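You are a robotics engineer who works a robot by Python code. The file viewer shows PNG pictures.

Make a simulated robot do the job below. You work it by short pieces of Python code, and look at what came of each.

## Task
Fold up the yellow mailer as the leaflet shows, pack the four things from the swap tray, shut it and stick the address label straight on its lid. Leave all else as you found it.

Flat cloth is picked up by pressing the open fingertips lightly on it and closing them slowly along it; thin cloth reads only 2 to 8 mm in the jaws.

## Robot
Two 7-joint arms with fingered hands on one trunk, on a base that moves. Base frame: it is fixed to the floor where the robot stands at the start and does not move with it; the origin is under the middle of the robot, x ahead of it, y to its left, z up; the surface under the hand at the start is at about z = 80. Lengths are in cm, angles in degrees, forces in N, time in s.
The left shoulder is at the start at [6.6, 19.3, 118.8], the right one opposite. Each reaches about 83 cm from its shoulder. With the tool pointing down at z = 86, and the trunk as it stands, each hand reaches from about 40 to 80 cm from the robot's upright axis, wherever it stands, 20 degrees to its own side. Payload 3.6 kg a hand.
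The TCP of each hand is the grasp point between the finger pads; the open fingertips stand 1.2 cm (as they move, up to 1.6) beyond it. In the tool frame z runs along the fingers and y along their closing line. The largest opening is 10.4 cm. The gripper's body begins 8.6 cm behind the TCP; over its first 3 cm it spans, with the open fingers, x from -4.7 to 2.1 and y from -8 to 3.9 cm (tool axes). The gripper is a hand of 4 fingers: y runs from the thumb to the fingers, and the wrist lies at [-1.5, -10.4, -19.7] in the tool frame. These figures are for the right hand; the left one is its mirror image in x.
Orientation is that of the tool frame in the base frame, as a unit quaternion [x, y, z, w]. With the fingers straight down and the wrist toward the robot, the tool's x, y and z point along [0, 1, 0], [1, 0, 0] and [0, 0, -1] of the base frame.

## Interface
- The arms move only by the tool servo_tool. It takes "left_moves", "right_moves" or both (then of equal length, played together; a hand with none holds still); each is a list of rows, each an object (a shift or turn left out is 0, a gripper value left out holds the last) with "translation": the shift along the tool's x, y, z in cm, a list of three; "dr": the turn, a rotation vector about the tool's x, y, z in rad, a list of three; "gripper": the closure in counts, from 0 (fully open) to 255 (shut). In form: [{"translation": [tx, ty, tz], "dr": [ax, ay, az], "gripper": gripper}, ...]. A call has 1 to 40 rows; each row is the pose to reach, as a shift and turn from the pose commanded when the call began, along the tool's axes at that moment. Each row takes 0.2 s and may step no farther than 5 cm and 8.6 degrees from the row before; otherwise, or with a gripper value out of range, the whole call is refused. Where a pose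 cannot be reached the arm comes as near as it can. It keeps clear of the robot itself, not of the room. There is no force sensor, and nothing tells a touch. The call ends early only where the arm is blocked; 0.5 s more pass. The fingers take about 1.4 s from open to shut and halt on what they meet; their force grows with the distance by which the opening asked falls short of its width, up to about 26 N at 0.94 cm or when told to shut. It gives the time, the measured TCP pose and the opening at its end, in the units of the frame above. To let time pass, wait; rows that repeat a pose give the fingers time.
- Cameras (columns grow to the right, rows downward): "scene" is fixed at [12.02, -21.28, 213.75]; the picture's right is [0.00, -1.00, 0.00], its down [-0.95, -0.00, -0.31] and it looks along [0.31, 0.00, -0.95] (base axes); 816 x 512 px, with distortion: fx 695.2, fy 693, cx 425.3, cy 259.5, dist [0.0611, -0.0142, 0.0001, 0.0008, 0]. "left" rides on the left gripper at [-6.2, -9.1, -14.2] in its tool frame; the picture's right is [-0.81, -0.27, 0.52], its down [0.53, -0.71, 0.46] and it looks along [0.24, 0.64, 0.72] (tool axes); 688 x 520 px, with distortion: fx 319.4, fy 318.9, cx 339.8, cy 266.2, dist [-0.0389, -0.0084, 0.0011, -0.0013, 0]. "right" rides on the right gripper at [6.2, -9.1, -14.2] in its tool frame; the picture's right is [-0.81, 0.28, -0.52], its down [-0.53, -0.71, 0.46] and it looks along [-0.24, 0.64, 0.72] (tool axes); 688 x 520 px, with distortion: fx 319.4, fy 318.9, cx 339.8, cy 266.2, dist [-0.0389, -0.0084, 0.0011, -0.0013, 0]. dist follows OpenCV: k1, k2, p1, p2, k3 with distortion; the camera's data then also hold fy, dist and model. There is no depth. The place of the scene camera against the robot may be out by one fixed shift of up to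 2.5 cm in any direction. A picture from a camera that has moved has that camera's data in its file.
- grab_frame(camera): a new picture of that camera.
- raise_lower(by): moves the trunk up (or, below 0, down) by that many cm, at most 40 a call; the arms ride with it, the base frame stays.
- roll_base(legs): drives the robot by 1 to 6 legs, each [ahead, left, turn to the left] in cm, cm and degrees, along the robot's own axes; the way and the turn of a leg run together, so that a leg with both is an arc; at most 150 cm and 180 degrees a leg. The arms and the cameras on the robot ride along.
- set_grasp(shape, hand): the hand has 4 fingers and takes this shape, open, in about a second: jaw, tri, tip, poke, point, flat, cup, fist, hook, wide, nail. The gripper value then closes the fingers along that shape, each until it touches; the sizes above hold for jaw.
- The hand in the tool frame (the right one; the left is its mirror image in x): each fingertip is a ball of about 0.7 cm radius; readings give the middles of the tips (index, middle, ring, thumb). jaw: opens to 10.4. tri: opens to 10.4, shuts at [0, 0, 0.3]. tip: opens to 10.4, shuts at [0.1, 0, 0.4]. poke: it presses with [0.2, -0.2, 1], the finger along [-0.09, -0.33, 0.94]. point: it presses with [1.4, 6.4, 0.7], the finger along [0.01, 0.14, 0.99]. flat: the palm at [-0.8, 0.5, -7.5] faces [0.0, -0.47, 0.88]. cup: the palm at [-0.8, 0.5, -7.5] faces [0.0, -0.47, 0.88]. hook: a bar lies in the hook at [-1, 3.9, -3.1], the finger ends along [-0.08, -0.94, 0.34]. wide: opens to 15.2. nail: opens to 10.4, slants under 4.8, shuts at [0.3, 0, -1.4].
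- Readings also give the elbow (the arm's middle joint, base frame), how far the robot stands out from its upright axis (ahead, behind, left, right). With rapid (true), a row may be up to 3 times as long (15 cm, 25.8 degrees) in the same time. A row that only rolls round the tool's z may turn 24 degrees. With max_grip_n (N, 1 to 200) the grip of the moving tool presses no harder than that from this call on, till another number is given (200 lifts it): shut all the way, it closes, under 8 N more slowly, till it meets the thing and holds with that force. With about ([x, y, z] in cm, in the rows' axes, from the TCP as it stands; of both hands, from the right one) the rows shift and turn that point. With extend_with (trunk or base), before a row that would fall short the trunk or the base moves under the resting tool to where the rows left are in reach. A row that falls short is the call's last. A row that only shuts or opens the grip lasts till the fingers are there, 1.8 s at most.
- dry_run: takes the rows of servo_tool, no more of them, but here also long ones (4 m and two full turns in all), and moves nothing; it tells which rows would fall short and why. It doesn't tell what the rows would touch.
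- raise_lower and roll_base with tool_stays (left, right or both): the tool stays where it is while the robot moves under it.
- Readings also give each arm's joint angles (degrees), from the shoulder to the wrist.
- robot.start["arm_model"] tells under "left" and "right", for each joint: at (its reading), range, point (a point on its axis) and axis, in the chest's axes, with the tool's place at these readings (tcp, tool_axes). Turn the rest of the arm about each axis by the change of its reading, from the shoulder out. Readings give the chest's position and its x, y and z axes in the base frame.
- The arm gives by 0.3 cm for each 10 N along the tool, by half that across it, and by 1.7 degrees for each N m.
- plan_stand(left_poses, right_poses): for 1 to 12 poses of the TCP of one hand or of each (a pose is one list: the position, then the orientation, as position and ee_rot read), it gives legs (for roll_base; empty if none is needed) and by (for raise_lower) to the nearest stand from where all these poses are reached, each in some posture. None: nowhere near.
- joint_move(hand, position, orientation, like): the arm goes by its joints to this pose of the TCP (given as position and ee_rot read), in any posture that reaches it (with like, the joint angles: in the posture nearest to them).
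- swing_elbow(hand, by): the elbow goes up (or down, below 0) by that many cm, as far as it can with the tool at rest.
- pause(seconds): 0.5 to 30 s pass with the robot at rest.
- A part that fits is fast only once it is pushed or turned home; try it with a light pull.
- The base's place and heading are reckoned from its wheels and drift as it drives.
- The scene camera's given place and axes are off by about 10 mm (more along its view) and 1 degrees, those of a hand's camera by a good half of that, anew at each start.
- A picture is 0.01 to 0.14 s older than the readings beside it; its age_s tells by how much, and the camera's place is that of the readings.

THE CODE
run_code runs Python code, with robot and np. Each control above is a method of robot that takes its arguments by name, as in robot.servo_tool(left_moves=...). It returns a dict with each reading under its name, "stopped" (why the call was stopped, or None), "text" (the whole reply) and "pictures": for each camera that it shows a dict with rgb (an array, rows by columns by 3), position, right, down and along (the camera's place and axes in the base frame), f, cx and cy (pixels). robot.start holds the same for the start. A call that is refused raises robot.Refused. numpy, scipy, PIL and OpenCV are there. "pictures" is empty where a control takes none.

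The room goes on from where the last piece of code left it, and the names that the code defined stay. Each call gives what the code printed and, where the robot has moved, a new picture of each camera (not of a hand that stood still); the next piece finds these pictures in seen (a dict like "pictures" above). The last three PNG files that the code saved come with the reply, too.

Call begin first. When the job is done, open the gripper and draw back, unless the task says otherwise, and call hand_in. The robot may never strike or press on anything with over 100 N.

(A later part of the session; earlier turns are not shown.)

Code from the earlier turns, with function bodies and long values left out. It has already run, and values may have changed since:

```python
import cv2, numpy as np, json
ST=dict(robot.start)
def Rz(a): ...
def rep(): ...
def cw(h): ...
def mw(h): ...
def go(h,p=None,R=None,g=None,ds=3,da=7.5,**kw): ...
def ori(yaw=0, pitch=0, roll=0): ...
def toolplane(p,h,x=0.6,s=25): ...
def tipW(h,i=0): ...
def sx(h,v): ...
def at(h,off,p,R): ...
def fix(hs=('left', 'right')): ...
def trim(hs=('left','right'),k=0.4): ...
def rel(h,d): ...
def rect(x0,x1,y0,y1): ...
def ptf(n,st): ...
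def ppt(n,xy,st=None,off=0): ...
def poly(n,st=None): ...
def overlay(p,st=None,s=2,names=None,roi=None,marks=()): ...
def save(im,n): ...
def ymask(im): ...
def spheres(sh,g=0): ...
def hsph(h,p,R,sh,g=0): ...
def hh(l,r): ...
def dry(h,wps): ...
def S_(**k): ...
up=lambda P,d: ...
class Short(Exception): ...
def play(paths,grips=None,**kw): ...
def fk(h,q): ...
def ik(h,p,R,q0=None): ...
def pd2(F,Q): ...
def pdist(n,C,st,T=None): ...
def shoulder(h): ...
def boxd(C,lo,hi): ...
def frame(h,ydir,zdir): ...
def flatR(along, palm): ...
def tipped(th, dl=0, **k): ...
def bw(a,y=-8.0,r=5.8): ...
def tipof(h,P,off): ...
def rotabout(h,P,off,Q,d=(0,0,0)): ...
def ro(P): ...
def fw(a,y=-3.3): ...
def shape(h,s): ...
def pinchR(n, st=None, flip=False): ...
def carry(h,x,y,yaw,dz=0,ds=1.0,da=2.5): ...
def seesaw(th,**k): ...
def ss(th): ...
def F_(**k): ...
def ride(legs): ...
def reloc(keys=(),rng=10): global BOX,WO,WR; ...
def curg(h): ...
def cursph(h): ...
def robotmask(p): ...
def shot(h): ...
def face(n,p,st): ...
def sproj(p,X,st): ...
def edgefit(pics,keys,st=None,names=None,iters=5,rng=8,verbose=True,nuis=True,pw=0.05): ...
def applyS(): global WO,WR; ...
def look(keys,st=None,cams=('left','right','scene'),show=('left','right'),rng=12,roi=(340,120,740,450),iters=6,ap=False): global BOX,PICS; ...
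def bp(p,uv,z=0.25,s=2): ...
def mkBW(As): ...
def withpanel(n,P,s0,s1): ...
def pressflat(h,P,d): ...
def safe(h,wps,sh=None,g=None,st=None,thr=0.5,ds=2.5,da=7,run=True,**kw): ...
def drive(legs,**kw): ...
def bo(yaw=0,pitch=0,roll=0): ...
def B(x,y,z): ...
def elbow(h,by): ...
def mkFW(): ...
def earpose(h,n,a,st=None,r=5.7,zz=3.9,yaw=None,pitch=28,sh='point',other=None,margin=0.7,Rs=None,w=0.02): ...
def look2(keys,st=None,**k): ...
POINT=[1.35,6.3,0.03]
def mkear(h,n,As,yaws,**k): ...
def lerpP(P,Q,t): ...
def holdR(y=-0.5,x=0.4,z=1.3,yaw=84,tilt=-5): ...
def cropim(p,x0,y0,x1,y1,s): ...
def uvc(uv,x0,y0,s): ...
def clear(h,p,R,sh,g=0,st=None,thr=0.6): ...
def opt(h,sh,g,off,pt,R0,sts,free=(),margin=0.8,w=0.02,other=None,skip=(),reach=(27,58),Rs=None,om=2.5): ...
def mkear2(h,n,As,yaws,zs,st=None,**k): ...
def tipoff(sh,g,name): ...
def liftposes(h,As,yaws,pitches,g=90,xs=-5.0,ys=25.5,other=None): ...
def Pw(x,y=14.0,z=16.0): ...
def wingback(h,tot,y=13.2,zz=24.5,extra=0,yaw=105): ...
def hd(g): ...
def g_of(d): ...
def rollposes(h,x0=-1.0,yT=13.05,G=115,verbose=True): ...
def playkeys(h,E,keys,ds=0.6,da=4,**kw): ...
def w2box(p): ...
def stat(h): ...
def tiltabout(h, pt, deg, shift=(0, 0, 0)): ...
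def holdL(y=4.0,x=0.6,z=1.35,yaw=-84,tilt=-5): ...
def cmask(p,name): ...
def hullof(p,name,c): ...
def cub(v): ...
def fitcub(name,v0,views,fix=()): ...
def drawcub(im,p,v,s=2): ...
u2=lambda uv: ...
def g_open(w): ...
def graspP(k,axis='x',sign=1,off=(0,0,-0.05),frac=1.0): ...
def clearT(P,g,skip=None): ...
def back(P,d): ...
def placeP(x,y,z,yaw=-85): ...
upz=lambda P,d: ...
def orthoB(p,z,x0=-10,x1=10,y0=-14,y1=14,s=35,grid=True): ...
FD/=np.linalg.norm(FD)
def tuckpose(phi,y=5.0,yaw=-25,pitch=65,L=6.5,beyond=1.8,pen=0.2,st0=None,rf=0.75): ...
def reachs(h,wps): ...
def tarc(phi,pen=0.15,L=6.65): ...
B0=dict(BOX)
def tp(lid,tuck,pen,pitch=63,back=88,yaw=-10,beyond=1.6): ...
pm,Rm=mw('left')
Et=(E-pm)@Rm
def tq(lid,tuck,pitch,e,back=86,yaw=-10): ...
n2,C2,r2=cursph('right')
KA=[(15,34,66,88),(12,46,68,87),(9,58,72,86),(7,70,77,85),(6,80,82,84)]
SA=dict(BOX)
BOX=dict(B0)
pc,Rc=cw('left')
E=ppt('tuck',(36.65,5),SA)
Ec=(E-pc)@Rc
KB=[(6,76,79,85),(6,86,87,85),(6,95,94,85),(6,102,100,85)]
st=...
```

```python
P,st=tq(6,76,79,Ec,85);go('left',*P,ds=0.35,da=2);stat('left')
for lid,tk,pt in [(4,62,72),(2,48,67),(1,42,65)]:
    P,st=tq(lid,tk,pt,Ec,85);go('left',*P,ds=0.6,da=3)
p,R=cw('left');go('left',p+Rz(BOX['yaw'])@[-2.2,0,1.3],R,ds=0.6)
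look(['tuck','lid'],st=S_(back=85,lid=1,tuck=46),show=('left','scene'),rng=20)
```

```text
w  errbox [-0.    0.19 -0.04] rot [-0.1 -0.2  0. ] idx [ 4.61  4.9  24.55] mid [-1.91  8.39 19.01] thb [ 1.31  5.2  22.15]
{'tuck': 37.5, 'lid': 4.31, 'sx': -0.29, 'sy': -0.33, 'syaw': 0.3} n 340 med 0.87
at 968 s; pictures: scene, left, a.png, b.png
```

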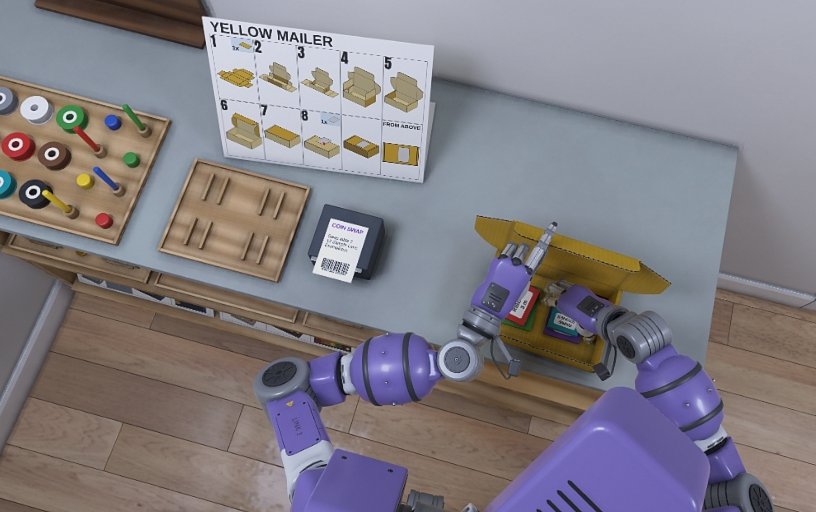

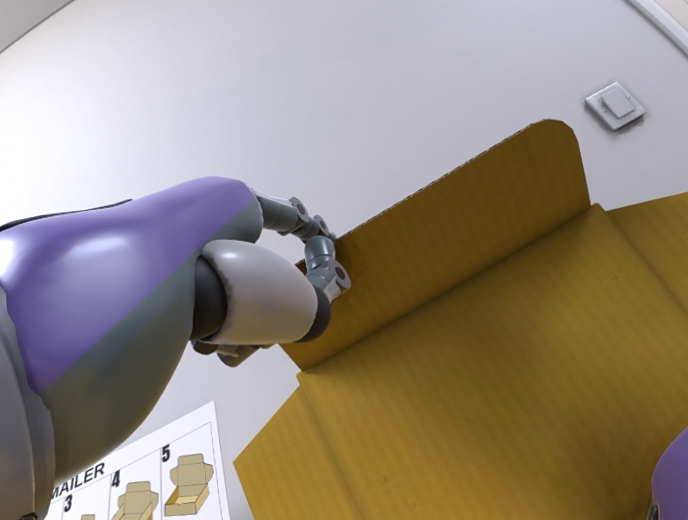

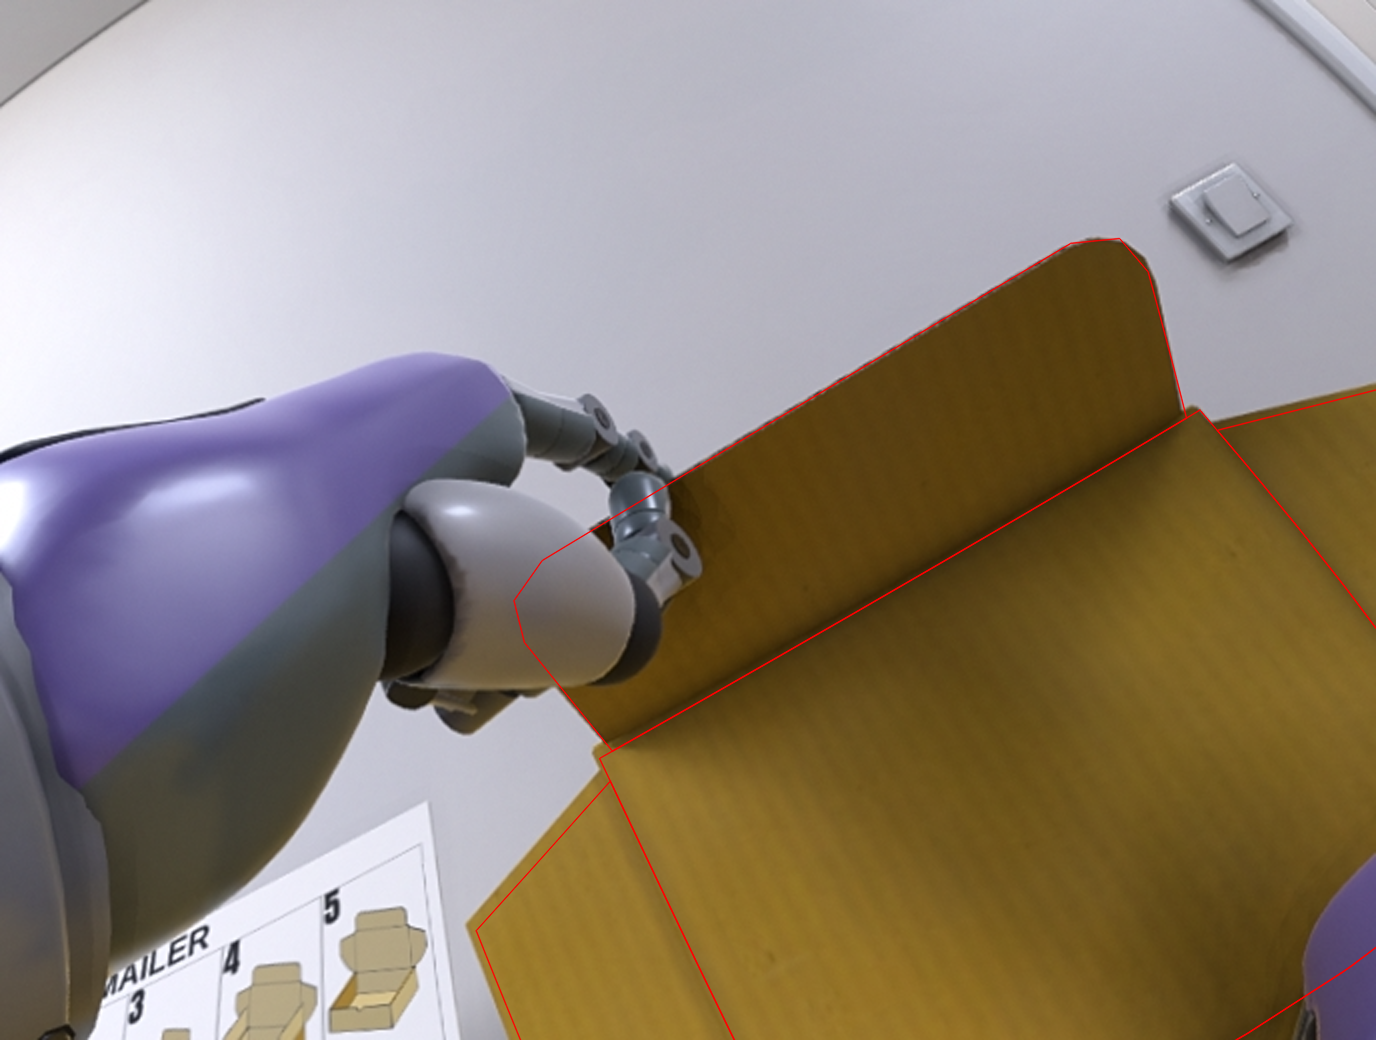

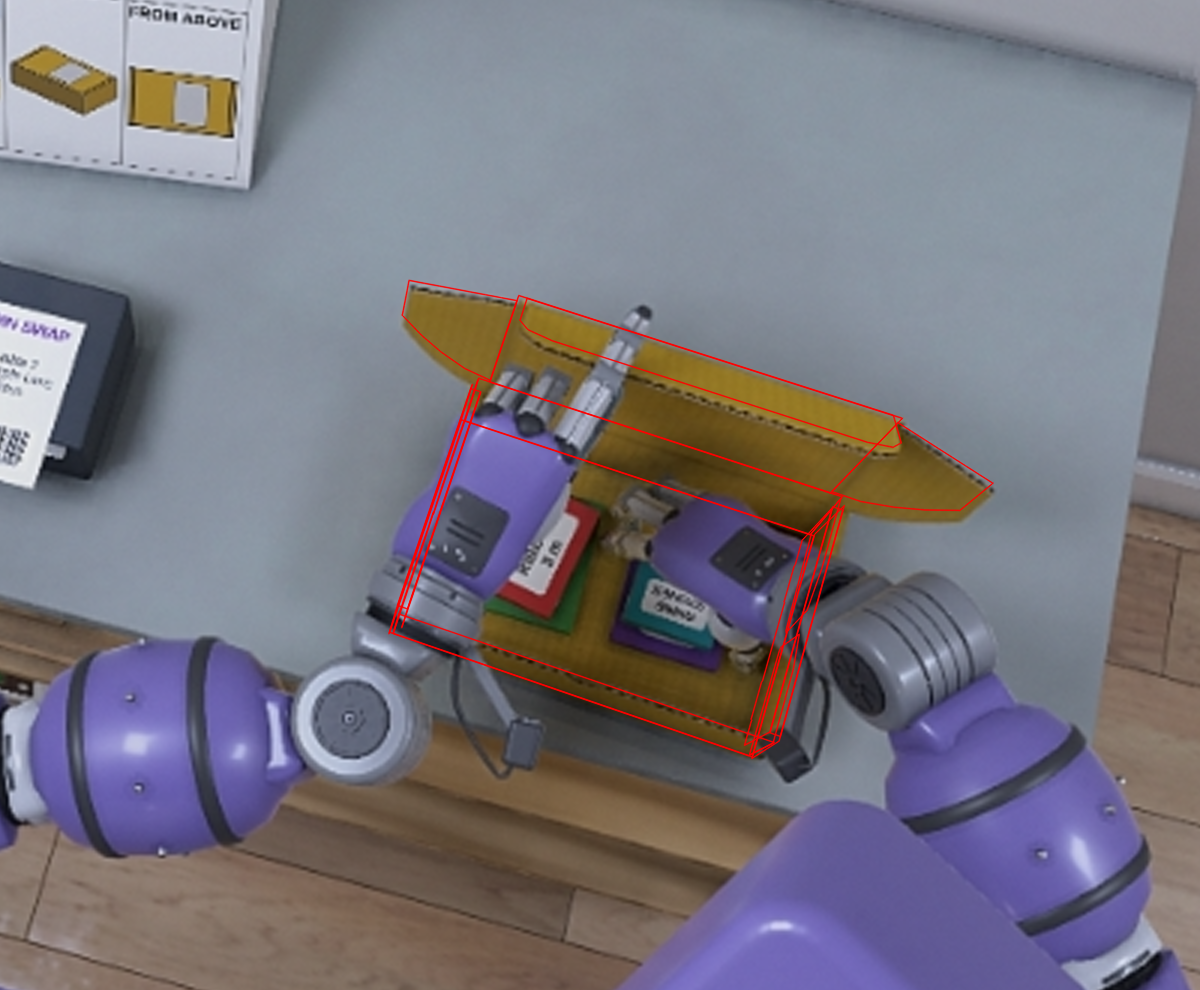

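```python
BOX=dict(B0)
def tarc2(phi,pen=0.2):
    pt=np.interp(phi,[0,60,75,90,105,120],[66,66,62,52,42,32])
    return tuckpose(phi,y=5,yaw=-10,pitch=pt,beyond=1.3,pen=pen,L=6.65,st0=S_(back=85,lid=4.5))
print(dry('left',[tarc2(p)[0] for p in range(40,112,5)]))
go('left',*tarc2(40,-0.4)[0],ds=0.5,da=3)
for ph in (50,62,74,86,96,106):
    P,st,_=tarc2(ph);go('left',*P,ds=0.35,da=2.5);print(ph,end=' ');stat('left')
    if np.linalg.norm(mw('left')[0]-cw('left')[0])>1.2: break
look(['tuck','lid'],st=st,show=('left','scene'),rng=20)
```

```text
['every row is in reach']
50 w  errbox [ 0.18 -0.03 -0.11] rot [-0.1 -0.2 -0.1] idx [ 4.94  4.65 26.98] mid [-2.74  8.41 22.77] thb [ 1.12  4.92 25.04]
62 w  errbox [0.04 0.11 0.03] rot [ 0.  -0.2 -0.2] idx [ 3.89  4.71 25.86] mid [-3.69  8.56 21.84] thb [ 0.18  5.06 24.06]
74 w  errbox [0.06 0.01 0.01] rot [-0.2 -0.4  0.2] idx [ 3.49  4.72 24.61] mid [-4.41  8.47 20.94] thb [-0.41  4.98 22.94]
86 w  errbox [-0.16 -0.01  0.14] rot [-0.1 -0.7  0.1] idx [ 3.    4.78 23.84] mid [-5.23  8.55 21.12] thb [-1.03  5.01 22.51]
96 w  errbox [-0.17  0.03  0.01] rot [-0.4 -0.8  0.1] idx [ 2.73  4.83 22.43] mid [-5.6   8.65 21.1 ] thb [-1.27  5.09 21.95]
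106 w  errbox [-0.16  0.03  0.23] rot [-0.4 -0.6 -0.3] idx [ 2.8   4.78 21.83] mid [-5.76  8.71 21.44] thb [-1.38  5.11 21.72]
{'tuck': 95.76, 'lid': 9.93, 'sx': -0.14, 'sy': 0.08, 'syaw': 0.15} n 430 med 0.76
at 977 s; pictures: scene, left, a.png, b.png
```

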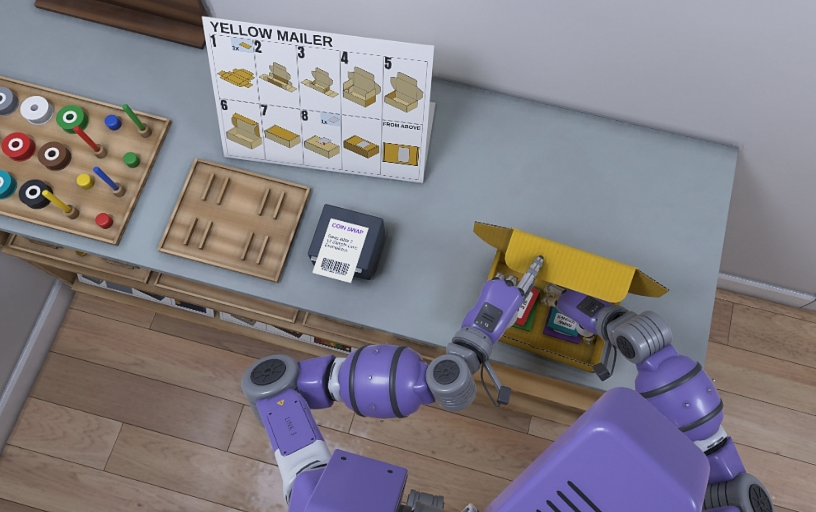

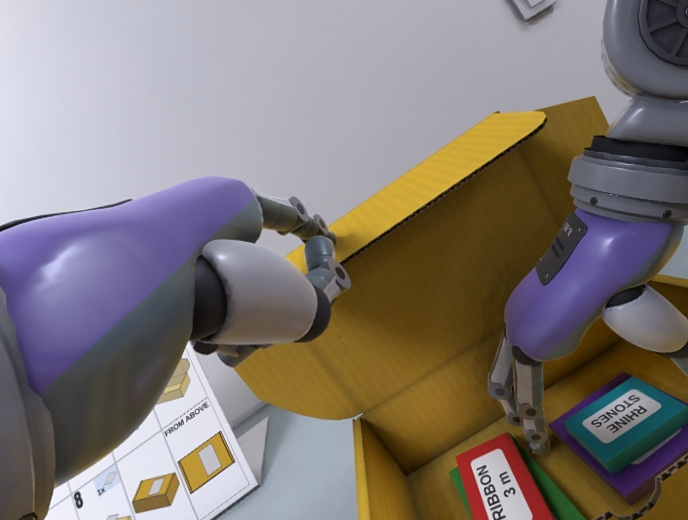

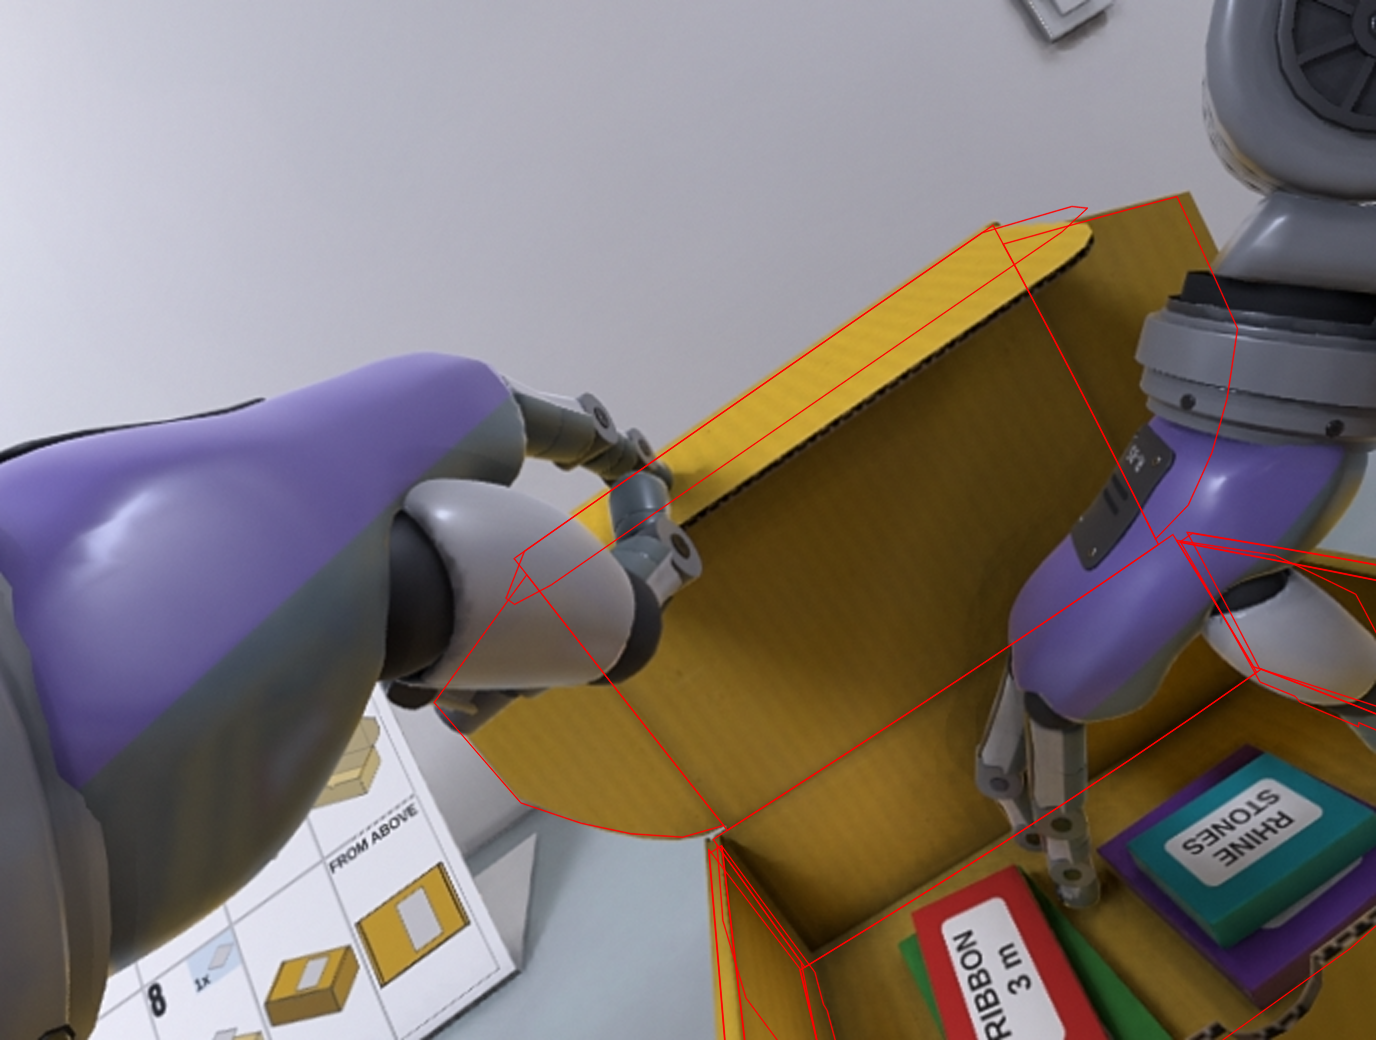

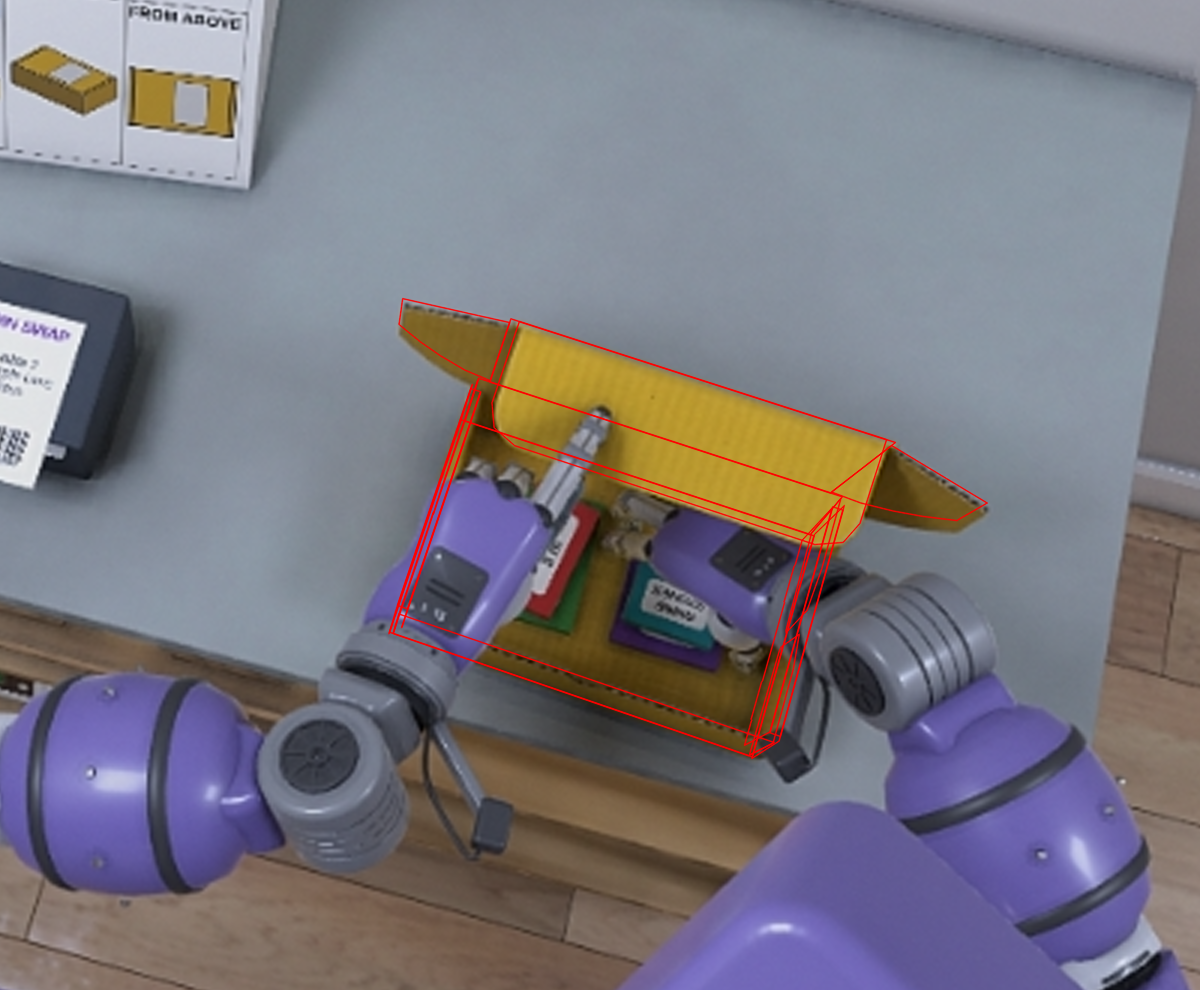

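```python
BOX=dict(B0)
for ph in (92,78,66,55):
    P,st,_=tarc2(ph,0);go('left',*P,ds=0.6,da=4)
p,R=cw('left');go('left',p+[-1,0,1.5],R,ds=0.8)
BOX.update(back=85,lid=4,tuck=72)
wps=[(p+[-3,4,2.5],ori(-25,55)),(np.array([-4,16,22.]),ori(-50,35))]
print(reachs('left',wps))
safe('left',wps)
look(['x','y','yaw','back','tuck','lid','wL','wR'],show=('left','scene'),rng=14)
```

```text
[29.0, 28.0, 27.0, 28.0, 29.0, 31.0, 33.0, 36.0]
{'x': -3.85, 'y': -3.45, 'yaw': -3.8, 'back': 89.24, 'tuck': 62.49, 'lid': 1.62, 'wL': 2.99, 'wR': 11.84, 'sx': 0.0, 'sy': -0.02, 'syaw': -0.31} n 791 med 0.69
at 985 s; pictures: scene, left, a.png, b.png
```

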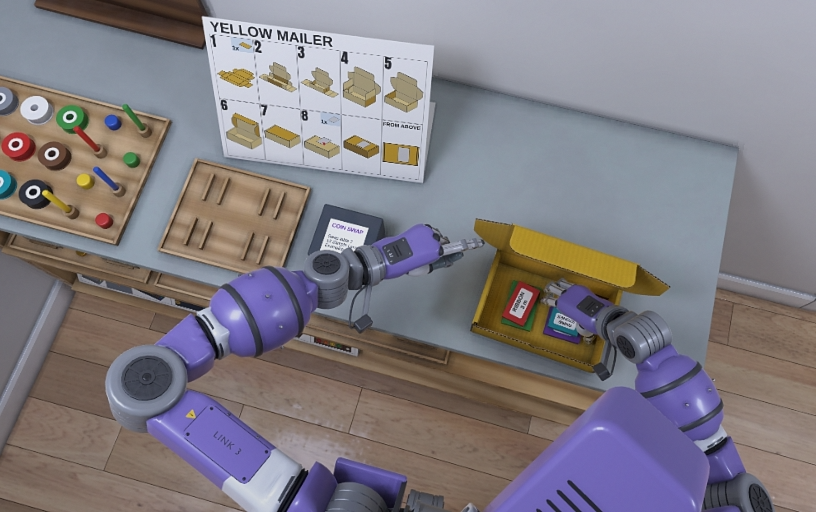

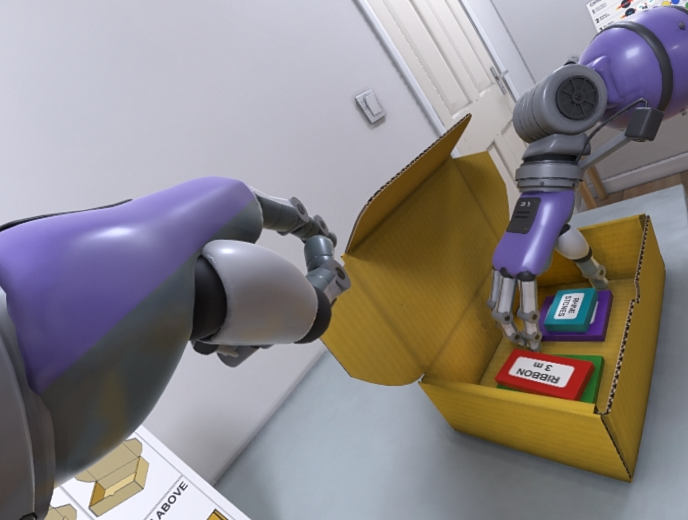

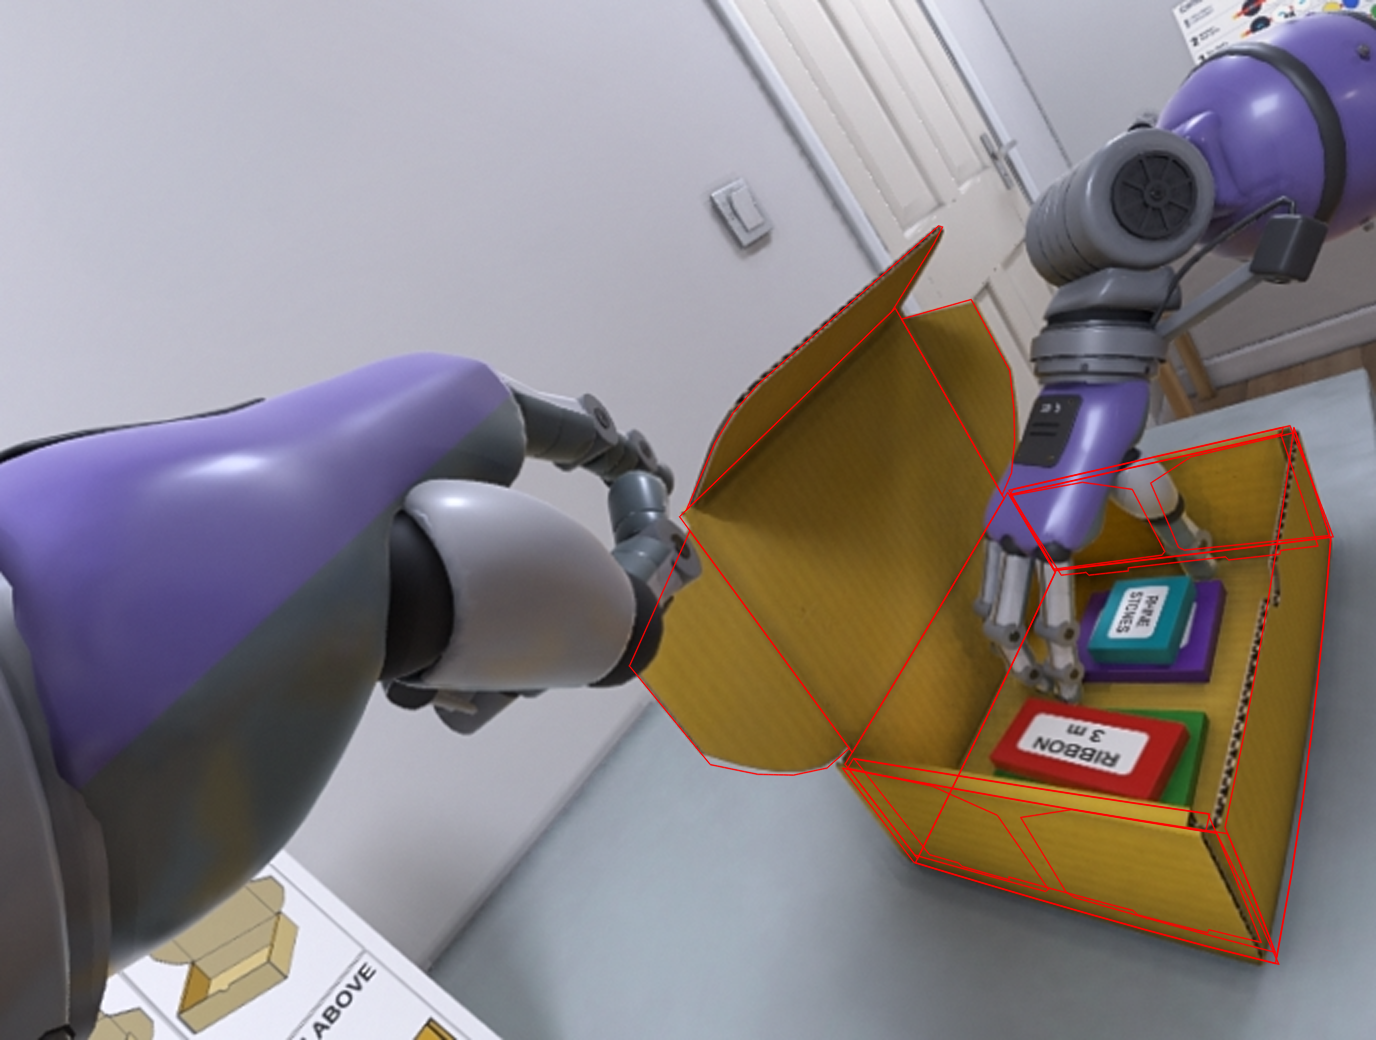

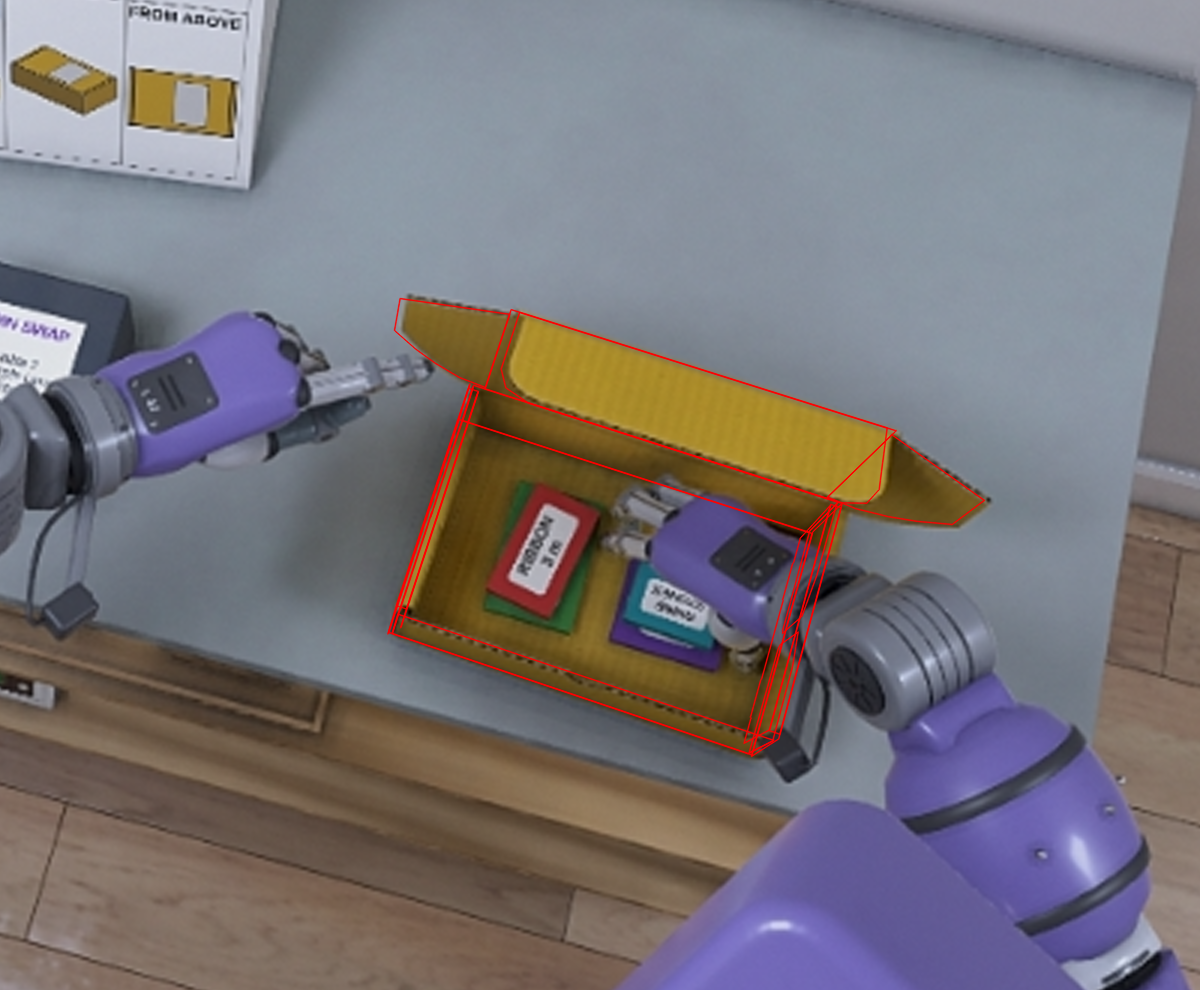

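```python
BOX.update(x=-3.88,y=-3.5,yaw=-4.05,back=89,lid=1.5,tuck=62.5,wL=2,wR=10);B0=dict(BOX)
def wingpose(h,phi,yaw,pitch,st0,s=9.0,beyond=1.6,pen=0.1,rf=0.75,roll=0):
    sg=1 if h=='left' else -1;k='wL' if h=='left' else 'wR'
    st=dict(st0);st[k]=phi
    R=bo(-sg*yaw,pitch,sg*roll);f=R@sx(h,FD)
    Rt,tt=ptf(k,st);E=ppt(k,(14.9+s,sg*17.25),st);ez=Rt[:,0]
    nrm=np.cross(ez,f)*sg;nrm/=np.linalg.norm(nrm)
    tip=E+nrm*(rf+0.1-pen)+f*beyond
    d=-((tip-tt)@Rt)[2]
    if d<0.82-pen: tip=tip-Rt[:,2]*(0.82-pen-d)
    return at(h,POINT,tip,R),st,d
def wl(phi,pen=0.1,h='left'):
    lid=np.interp(phi,[0,20,40,70,100],[1.5,5,6,4,2])
    yaw=np.interp(phi,[0,45,95],[35,35,50])
    return wingpose(h,phi,yaw,52,S_(lid=lid),pen=pen,beyond=1.9)
n2,C2,r2=cursph('right')
for ph in (0,15,30,45,60,75,90,100):
    P,st,d=wl(ph);n1,C1,r1=hsph('left',*P,'point')
    tip=P[0]+P[1]@sx('left',POINT);Rt,tt=ptf('wL',st)
    print(ph,np.round(w2box(tip),1),np.round((tip-tt)@Rt-[14.9,11.05,0],1),round((np.linalg.norm(C1[:,None]-C2[None],axis=2)-r1[:,None]-r2[None]).min(),1),round(np.linalg.norm(C1[n1.index('wrist')]-shoulder('left'))),clear('left',*P,'point',0,st,thr=1))
print(dry('left',[wl(p)[0] for p in range(0,101,5)]))
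```

```text
0 [ 9.5 16.9 15.5] [ 8.   5.8 -1.8] 19.4 45 ['wL:idx -0.1']
15 [ 7.5 16.7 15.4] [ 8.   5.4 -1.6] 18.5 44 ['wL:idx -0.1']
30 [ 5.8 16.1 15.2] [ 7.9  5.  -1.3] 17.4 42 ['wL:idx -0.1']
45 [ 4.5 15.1 15.1] [ 7.9  4.7 -1. ] 16.2 41 ['wL:idx -0.1']
60 [ 3.8 13.9 15.1] [ 8.   4.5 -0.7] 15.0 42 ['wL:idxT -0.1']
75 [ 3.3 12.9 15.2] [ 8.   4.4 -0.7] 14.0 43 ['wL:idxT -0.1']
90 [ 3.  11.8 15.3] [ 8.   4.6 -0.7] 13.0 44 ['wL:idxT -0.1']
100 [ 2.8 10.9 15.3] [ 8.   4.8 -0.7] 12.2 44 ['wL:idxT -0.1']
['every row is in reach']
at 985 s; pictures: scene
```

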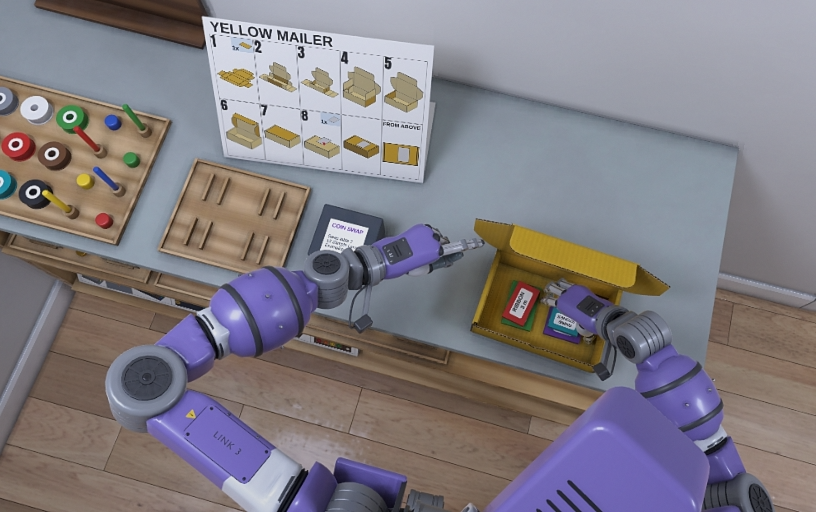

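```python
P0=wl(0,-1.5)[0]
safe('left',[(P0[0]+[-3,3,1.5],P0[1]),P0])
for ph in (2,15,30,45):
    P,st,_=wl(ph,0.2);go('left',*P,ds=0.4,da=2.5);print(ph,end=' ');stat('left')
    if np.linalg.norm(mw('left')[0]-cw('left')[0])>1.0: break
look(['wL','lid'],st=st,show=('left','right','scene'),rng=20);rep()
```

```text
2 w  errbox [ 0.08 -0.01 -0.06] rot [ 0.2  0.  -0.1] idx [ 9.15 16.92 15.25] mid [ 3.22 23.78 13.46] thb [ 5.64 18.78 14.57]
15 w  errbox [ 0.2   0.04 -0.02] rot [-0.   0.   0.2] idx [ 7.53 16.77 15.16] mid [ 1.58 23.61 13.4 ] thb [ 4.03 18.63 14.53]
30 w  errbox [-0.05  0.19 -0.08] rot [-0.2  0.2  0.1] idx [ 5.73 16.   15.52] mid [-0.35 23.15 13.18] thb [ 2.08 18.17 14.31]
45 w  errbox [0.07 0.05 0.04] rot [-0.1  0.2  0.1] idx [ 4.39 15.11 15.32] mid [-1.54 22.02 13.2 ] thb [ 0.9  17.04 14.32]
{'wL': 43.4, 'lid': 4.51, 'sx': -0.09, 'sy': 0.03, 'syaw': -0.03} n 585 med 0.76
left pW [-0.54 14.7  10.19] err [0.07 0.05 0.04] ang 0.3 w 0.0 q [ 62.  64. -66. 105.  68.  19.  -7.] elbW [-38.  45.  25.]
right pW [-3.62 -8.16  1.27] err [-0.1   0.19  0.62] ang 0.6 w 9.17 q [ 64.  35. -47. 100.  57. -63. -15.] elbW [-31. -36.  18.]
at 993 s; pictures: scene, left, a.png, b.png, c.png
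```

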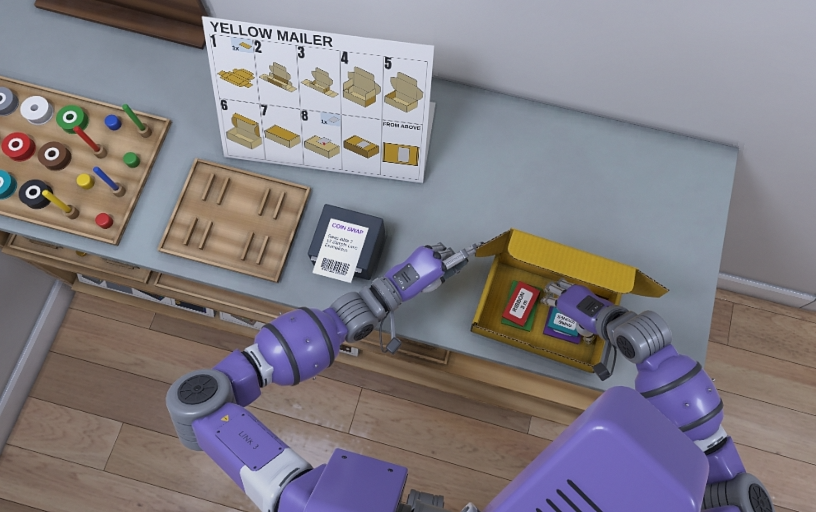

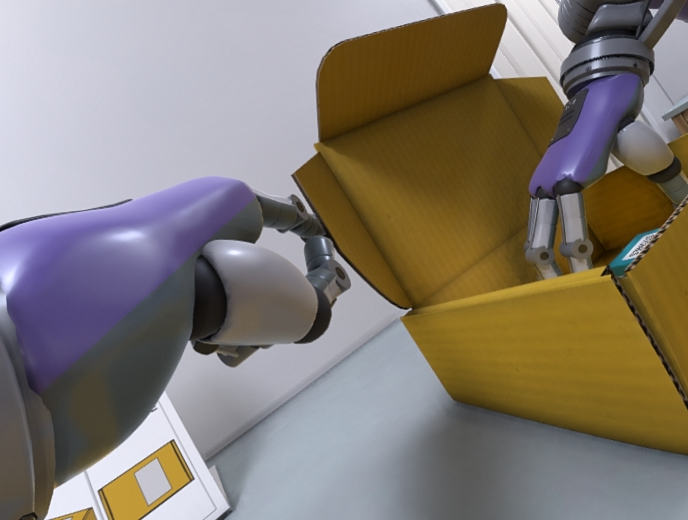

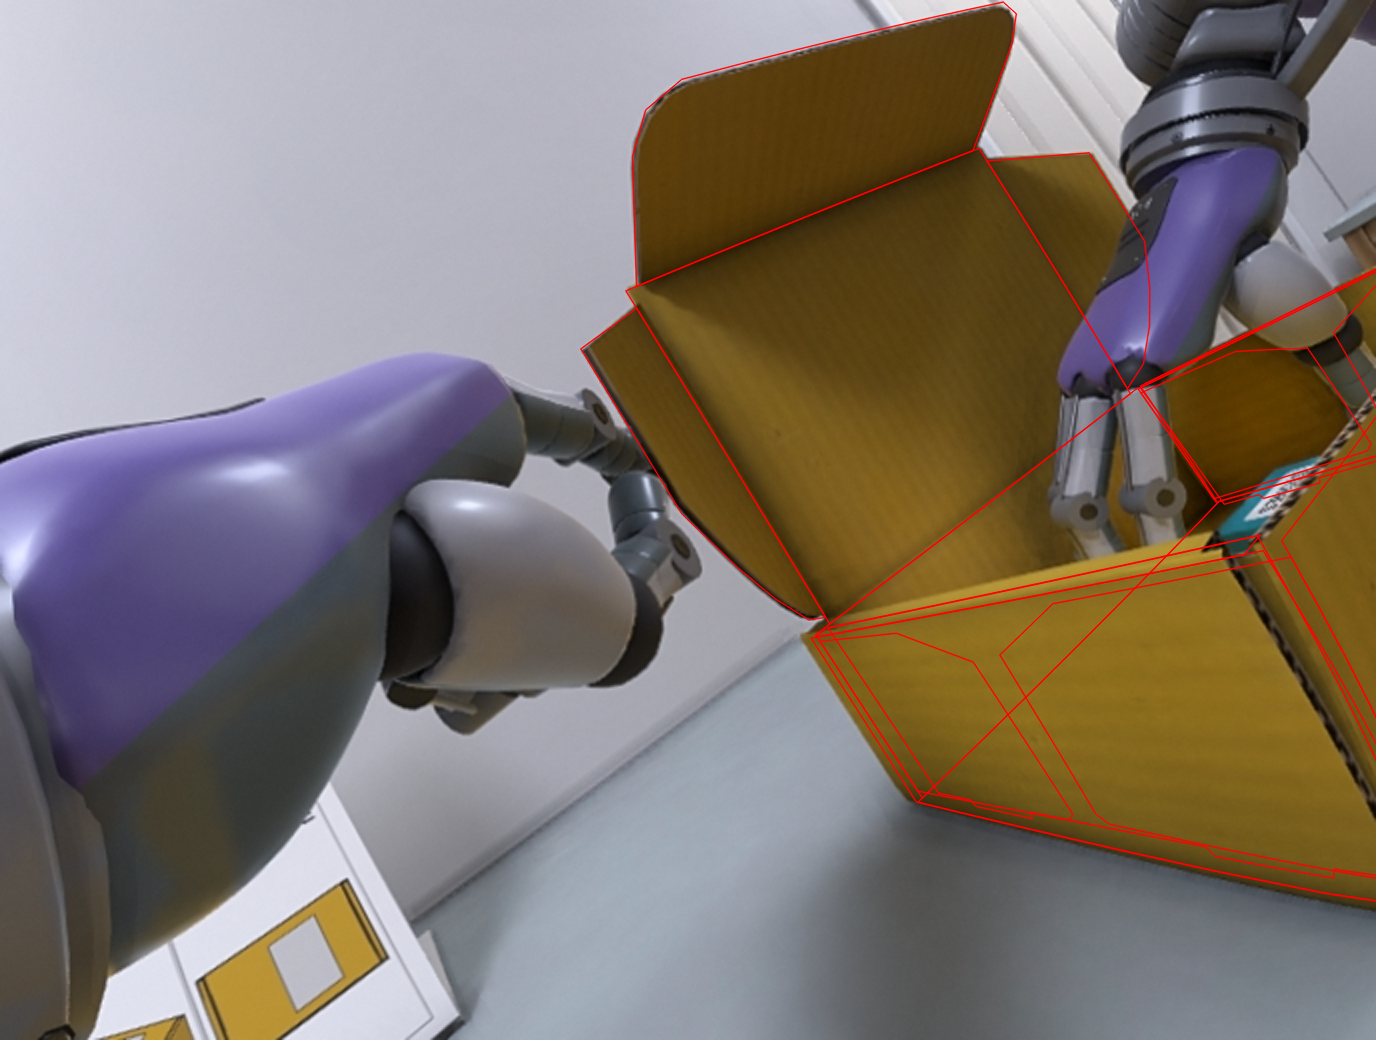

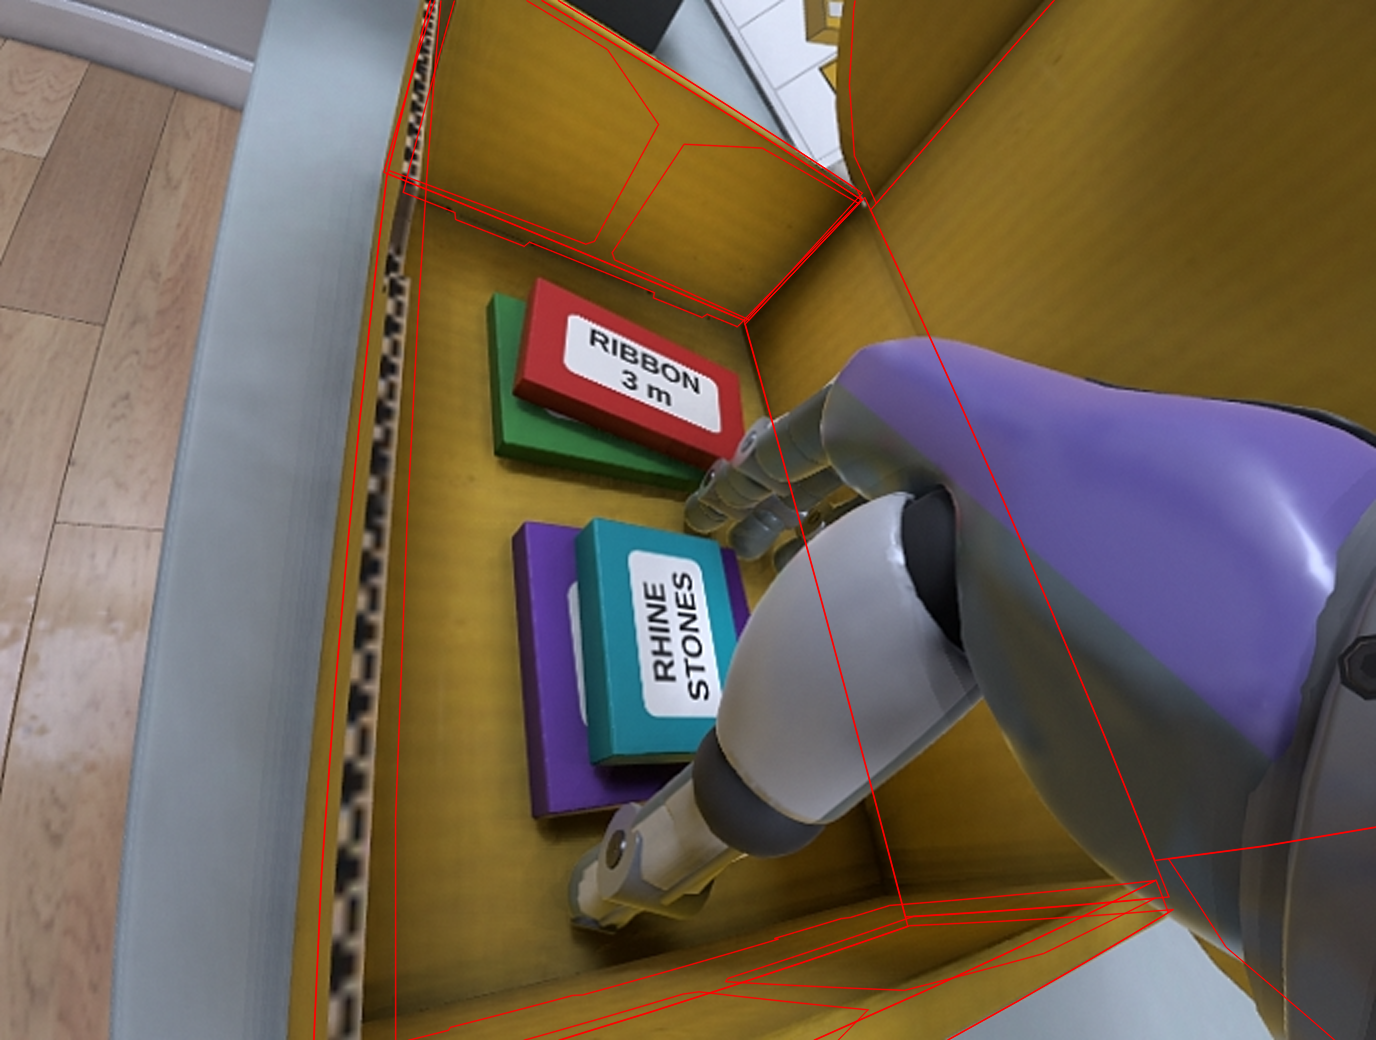

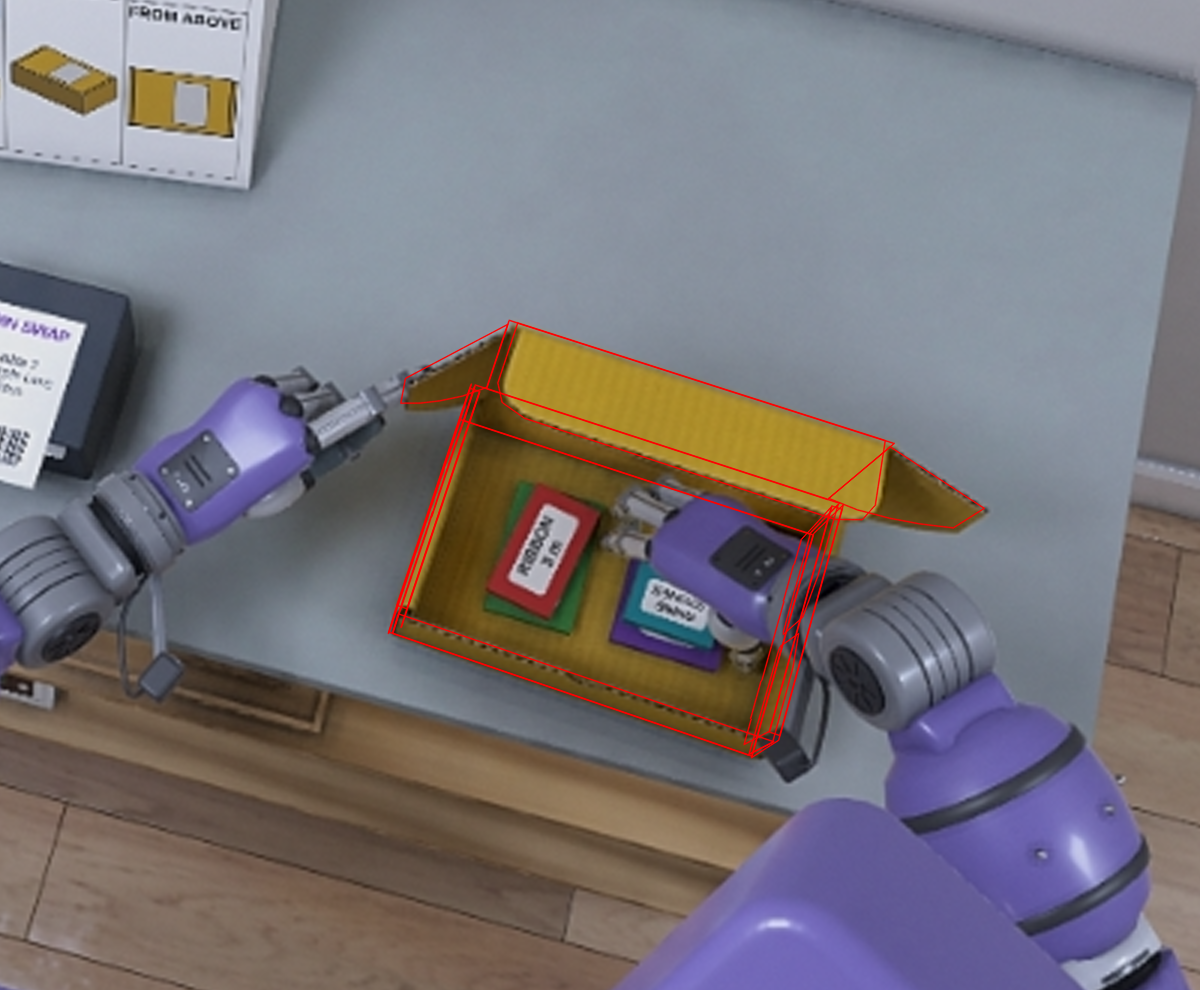

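```python
BOX=dict(B0)
for ph in (60,75,88,97):
    P,st,_=wl(ph,0.2);go('left',*P,ds=0.4,da=2.5);print(ph,end=' ');stat('left')
    if np.linalg.norm(mw('left')[0]-cw('left')[0])>1.0: break
look(['wL','lid'],st=st,show=('left','scene'),rng=16)
SA=dict(BOX);BOX=dict(B0)
for ph in (85,70,55):
    P,st,_=wl(ph,0);go('left',*P,ds=0.7,da=4)
p,R=cw('left');go('left',p+[-3,3.5,1],R,ds=1)
BOX['wL']=62
B1=edgefit([shot('left'),shot('scene')],['wL','lid'],st=BOX,rng=16,iters=6)
save(overlay(shot('left'),B1),'c')
```

```text
60 w  errbox [0.12 0.13 0.01] rot [-0.2  0.1  0.1] idx [ 3.82 13.94 15.08] mid [-1.64 21.41 13.18] thb [ 0.39 16.25 14.32]
75 w  errbox [0.04 0.06 0.03] rot [-0.   0.3  0.1] idx [ 3.23 13.05 15.21] mid [-1.55 20.71 13.29] thb [ 0.07 15.4  14.41]
88 w  errbox [-0.01  0.24 -0.04] rot [-0.6  0.1  0.5] idx [ 2.86 12.23 15.16] mid [-1.42 20.23 13.24] thb [-0.12 14.84 14.42]
97 w  errbox [-0.02  0.04  0.06] rot [-0.4  0.1  0.3] idx [ 2.74 11.15 15.63] mid [-1.26 19.43 13.41] thb [-0.18 14.   14.57]
{'wL': 89.6, 'lid': 5.61, 'sx': -0.02, 'sy': -0.06, 'syaw': -0.43} n 647 med 0.9
{'wL': 66.99, 'lid': 3.83, 'sx': -0.03, 'sy': 0.01, 'syaw': -0.18} n 558 med 0.69
at 1002 s; pictures: scene, left, a.png, b.png, c.png
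```

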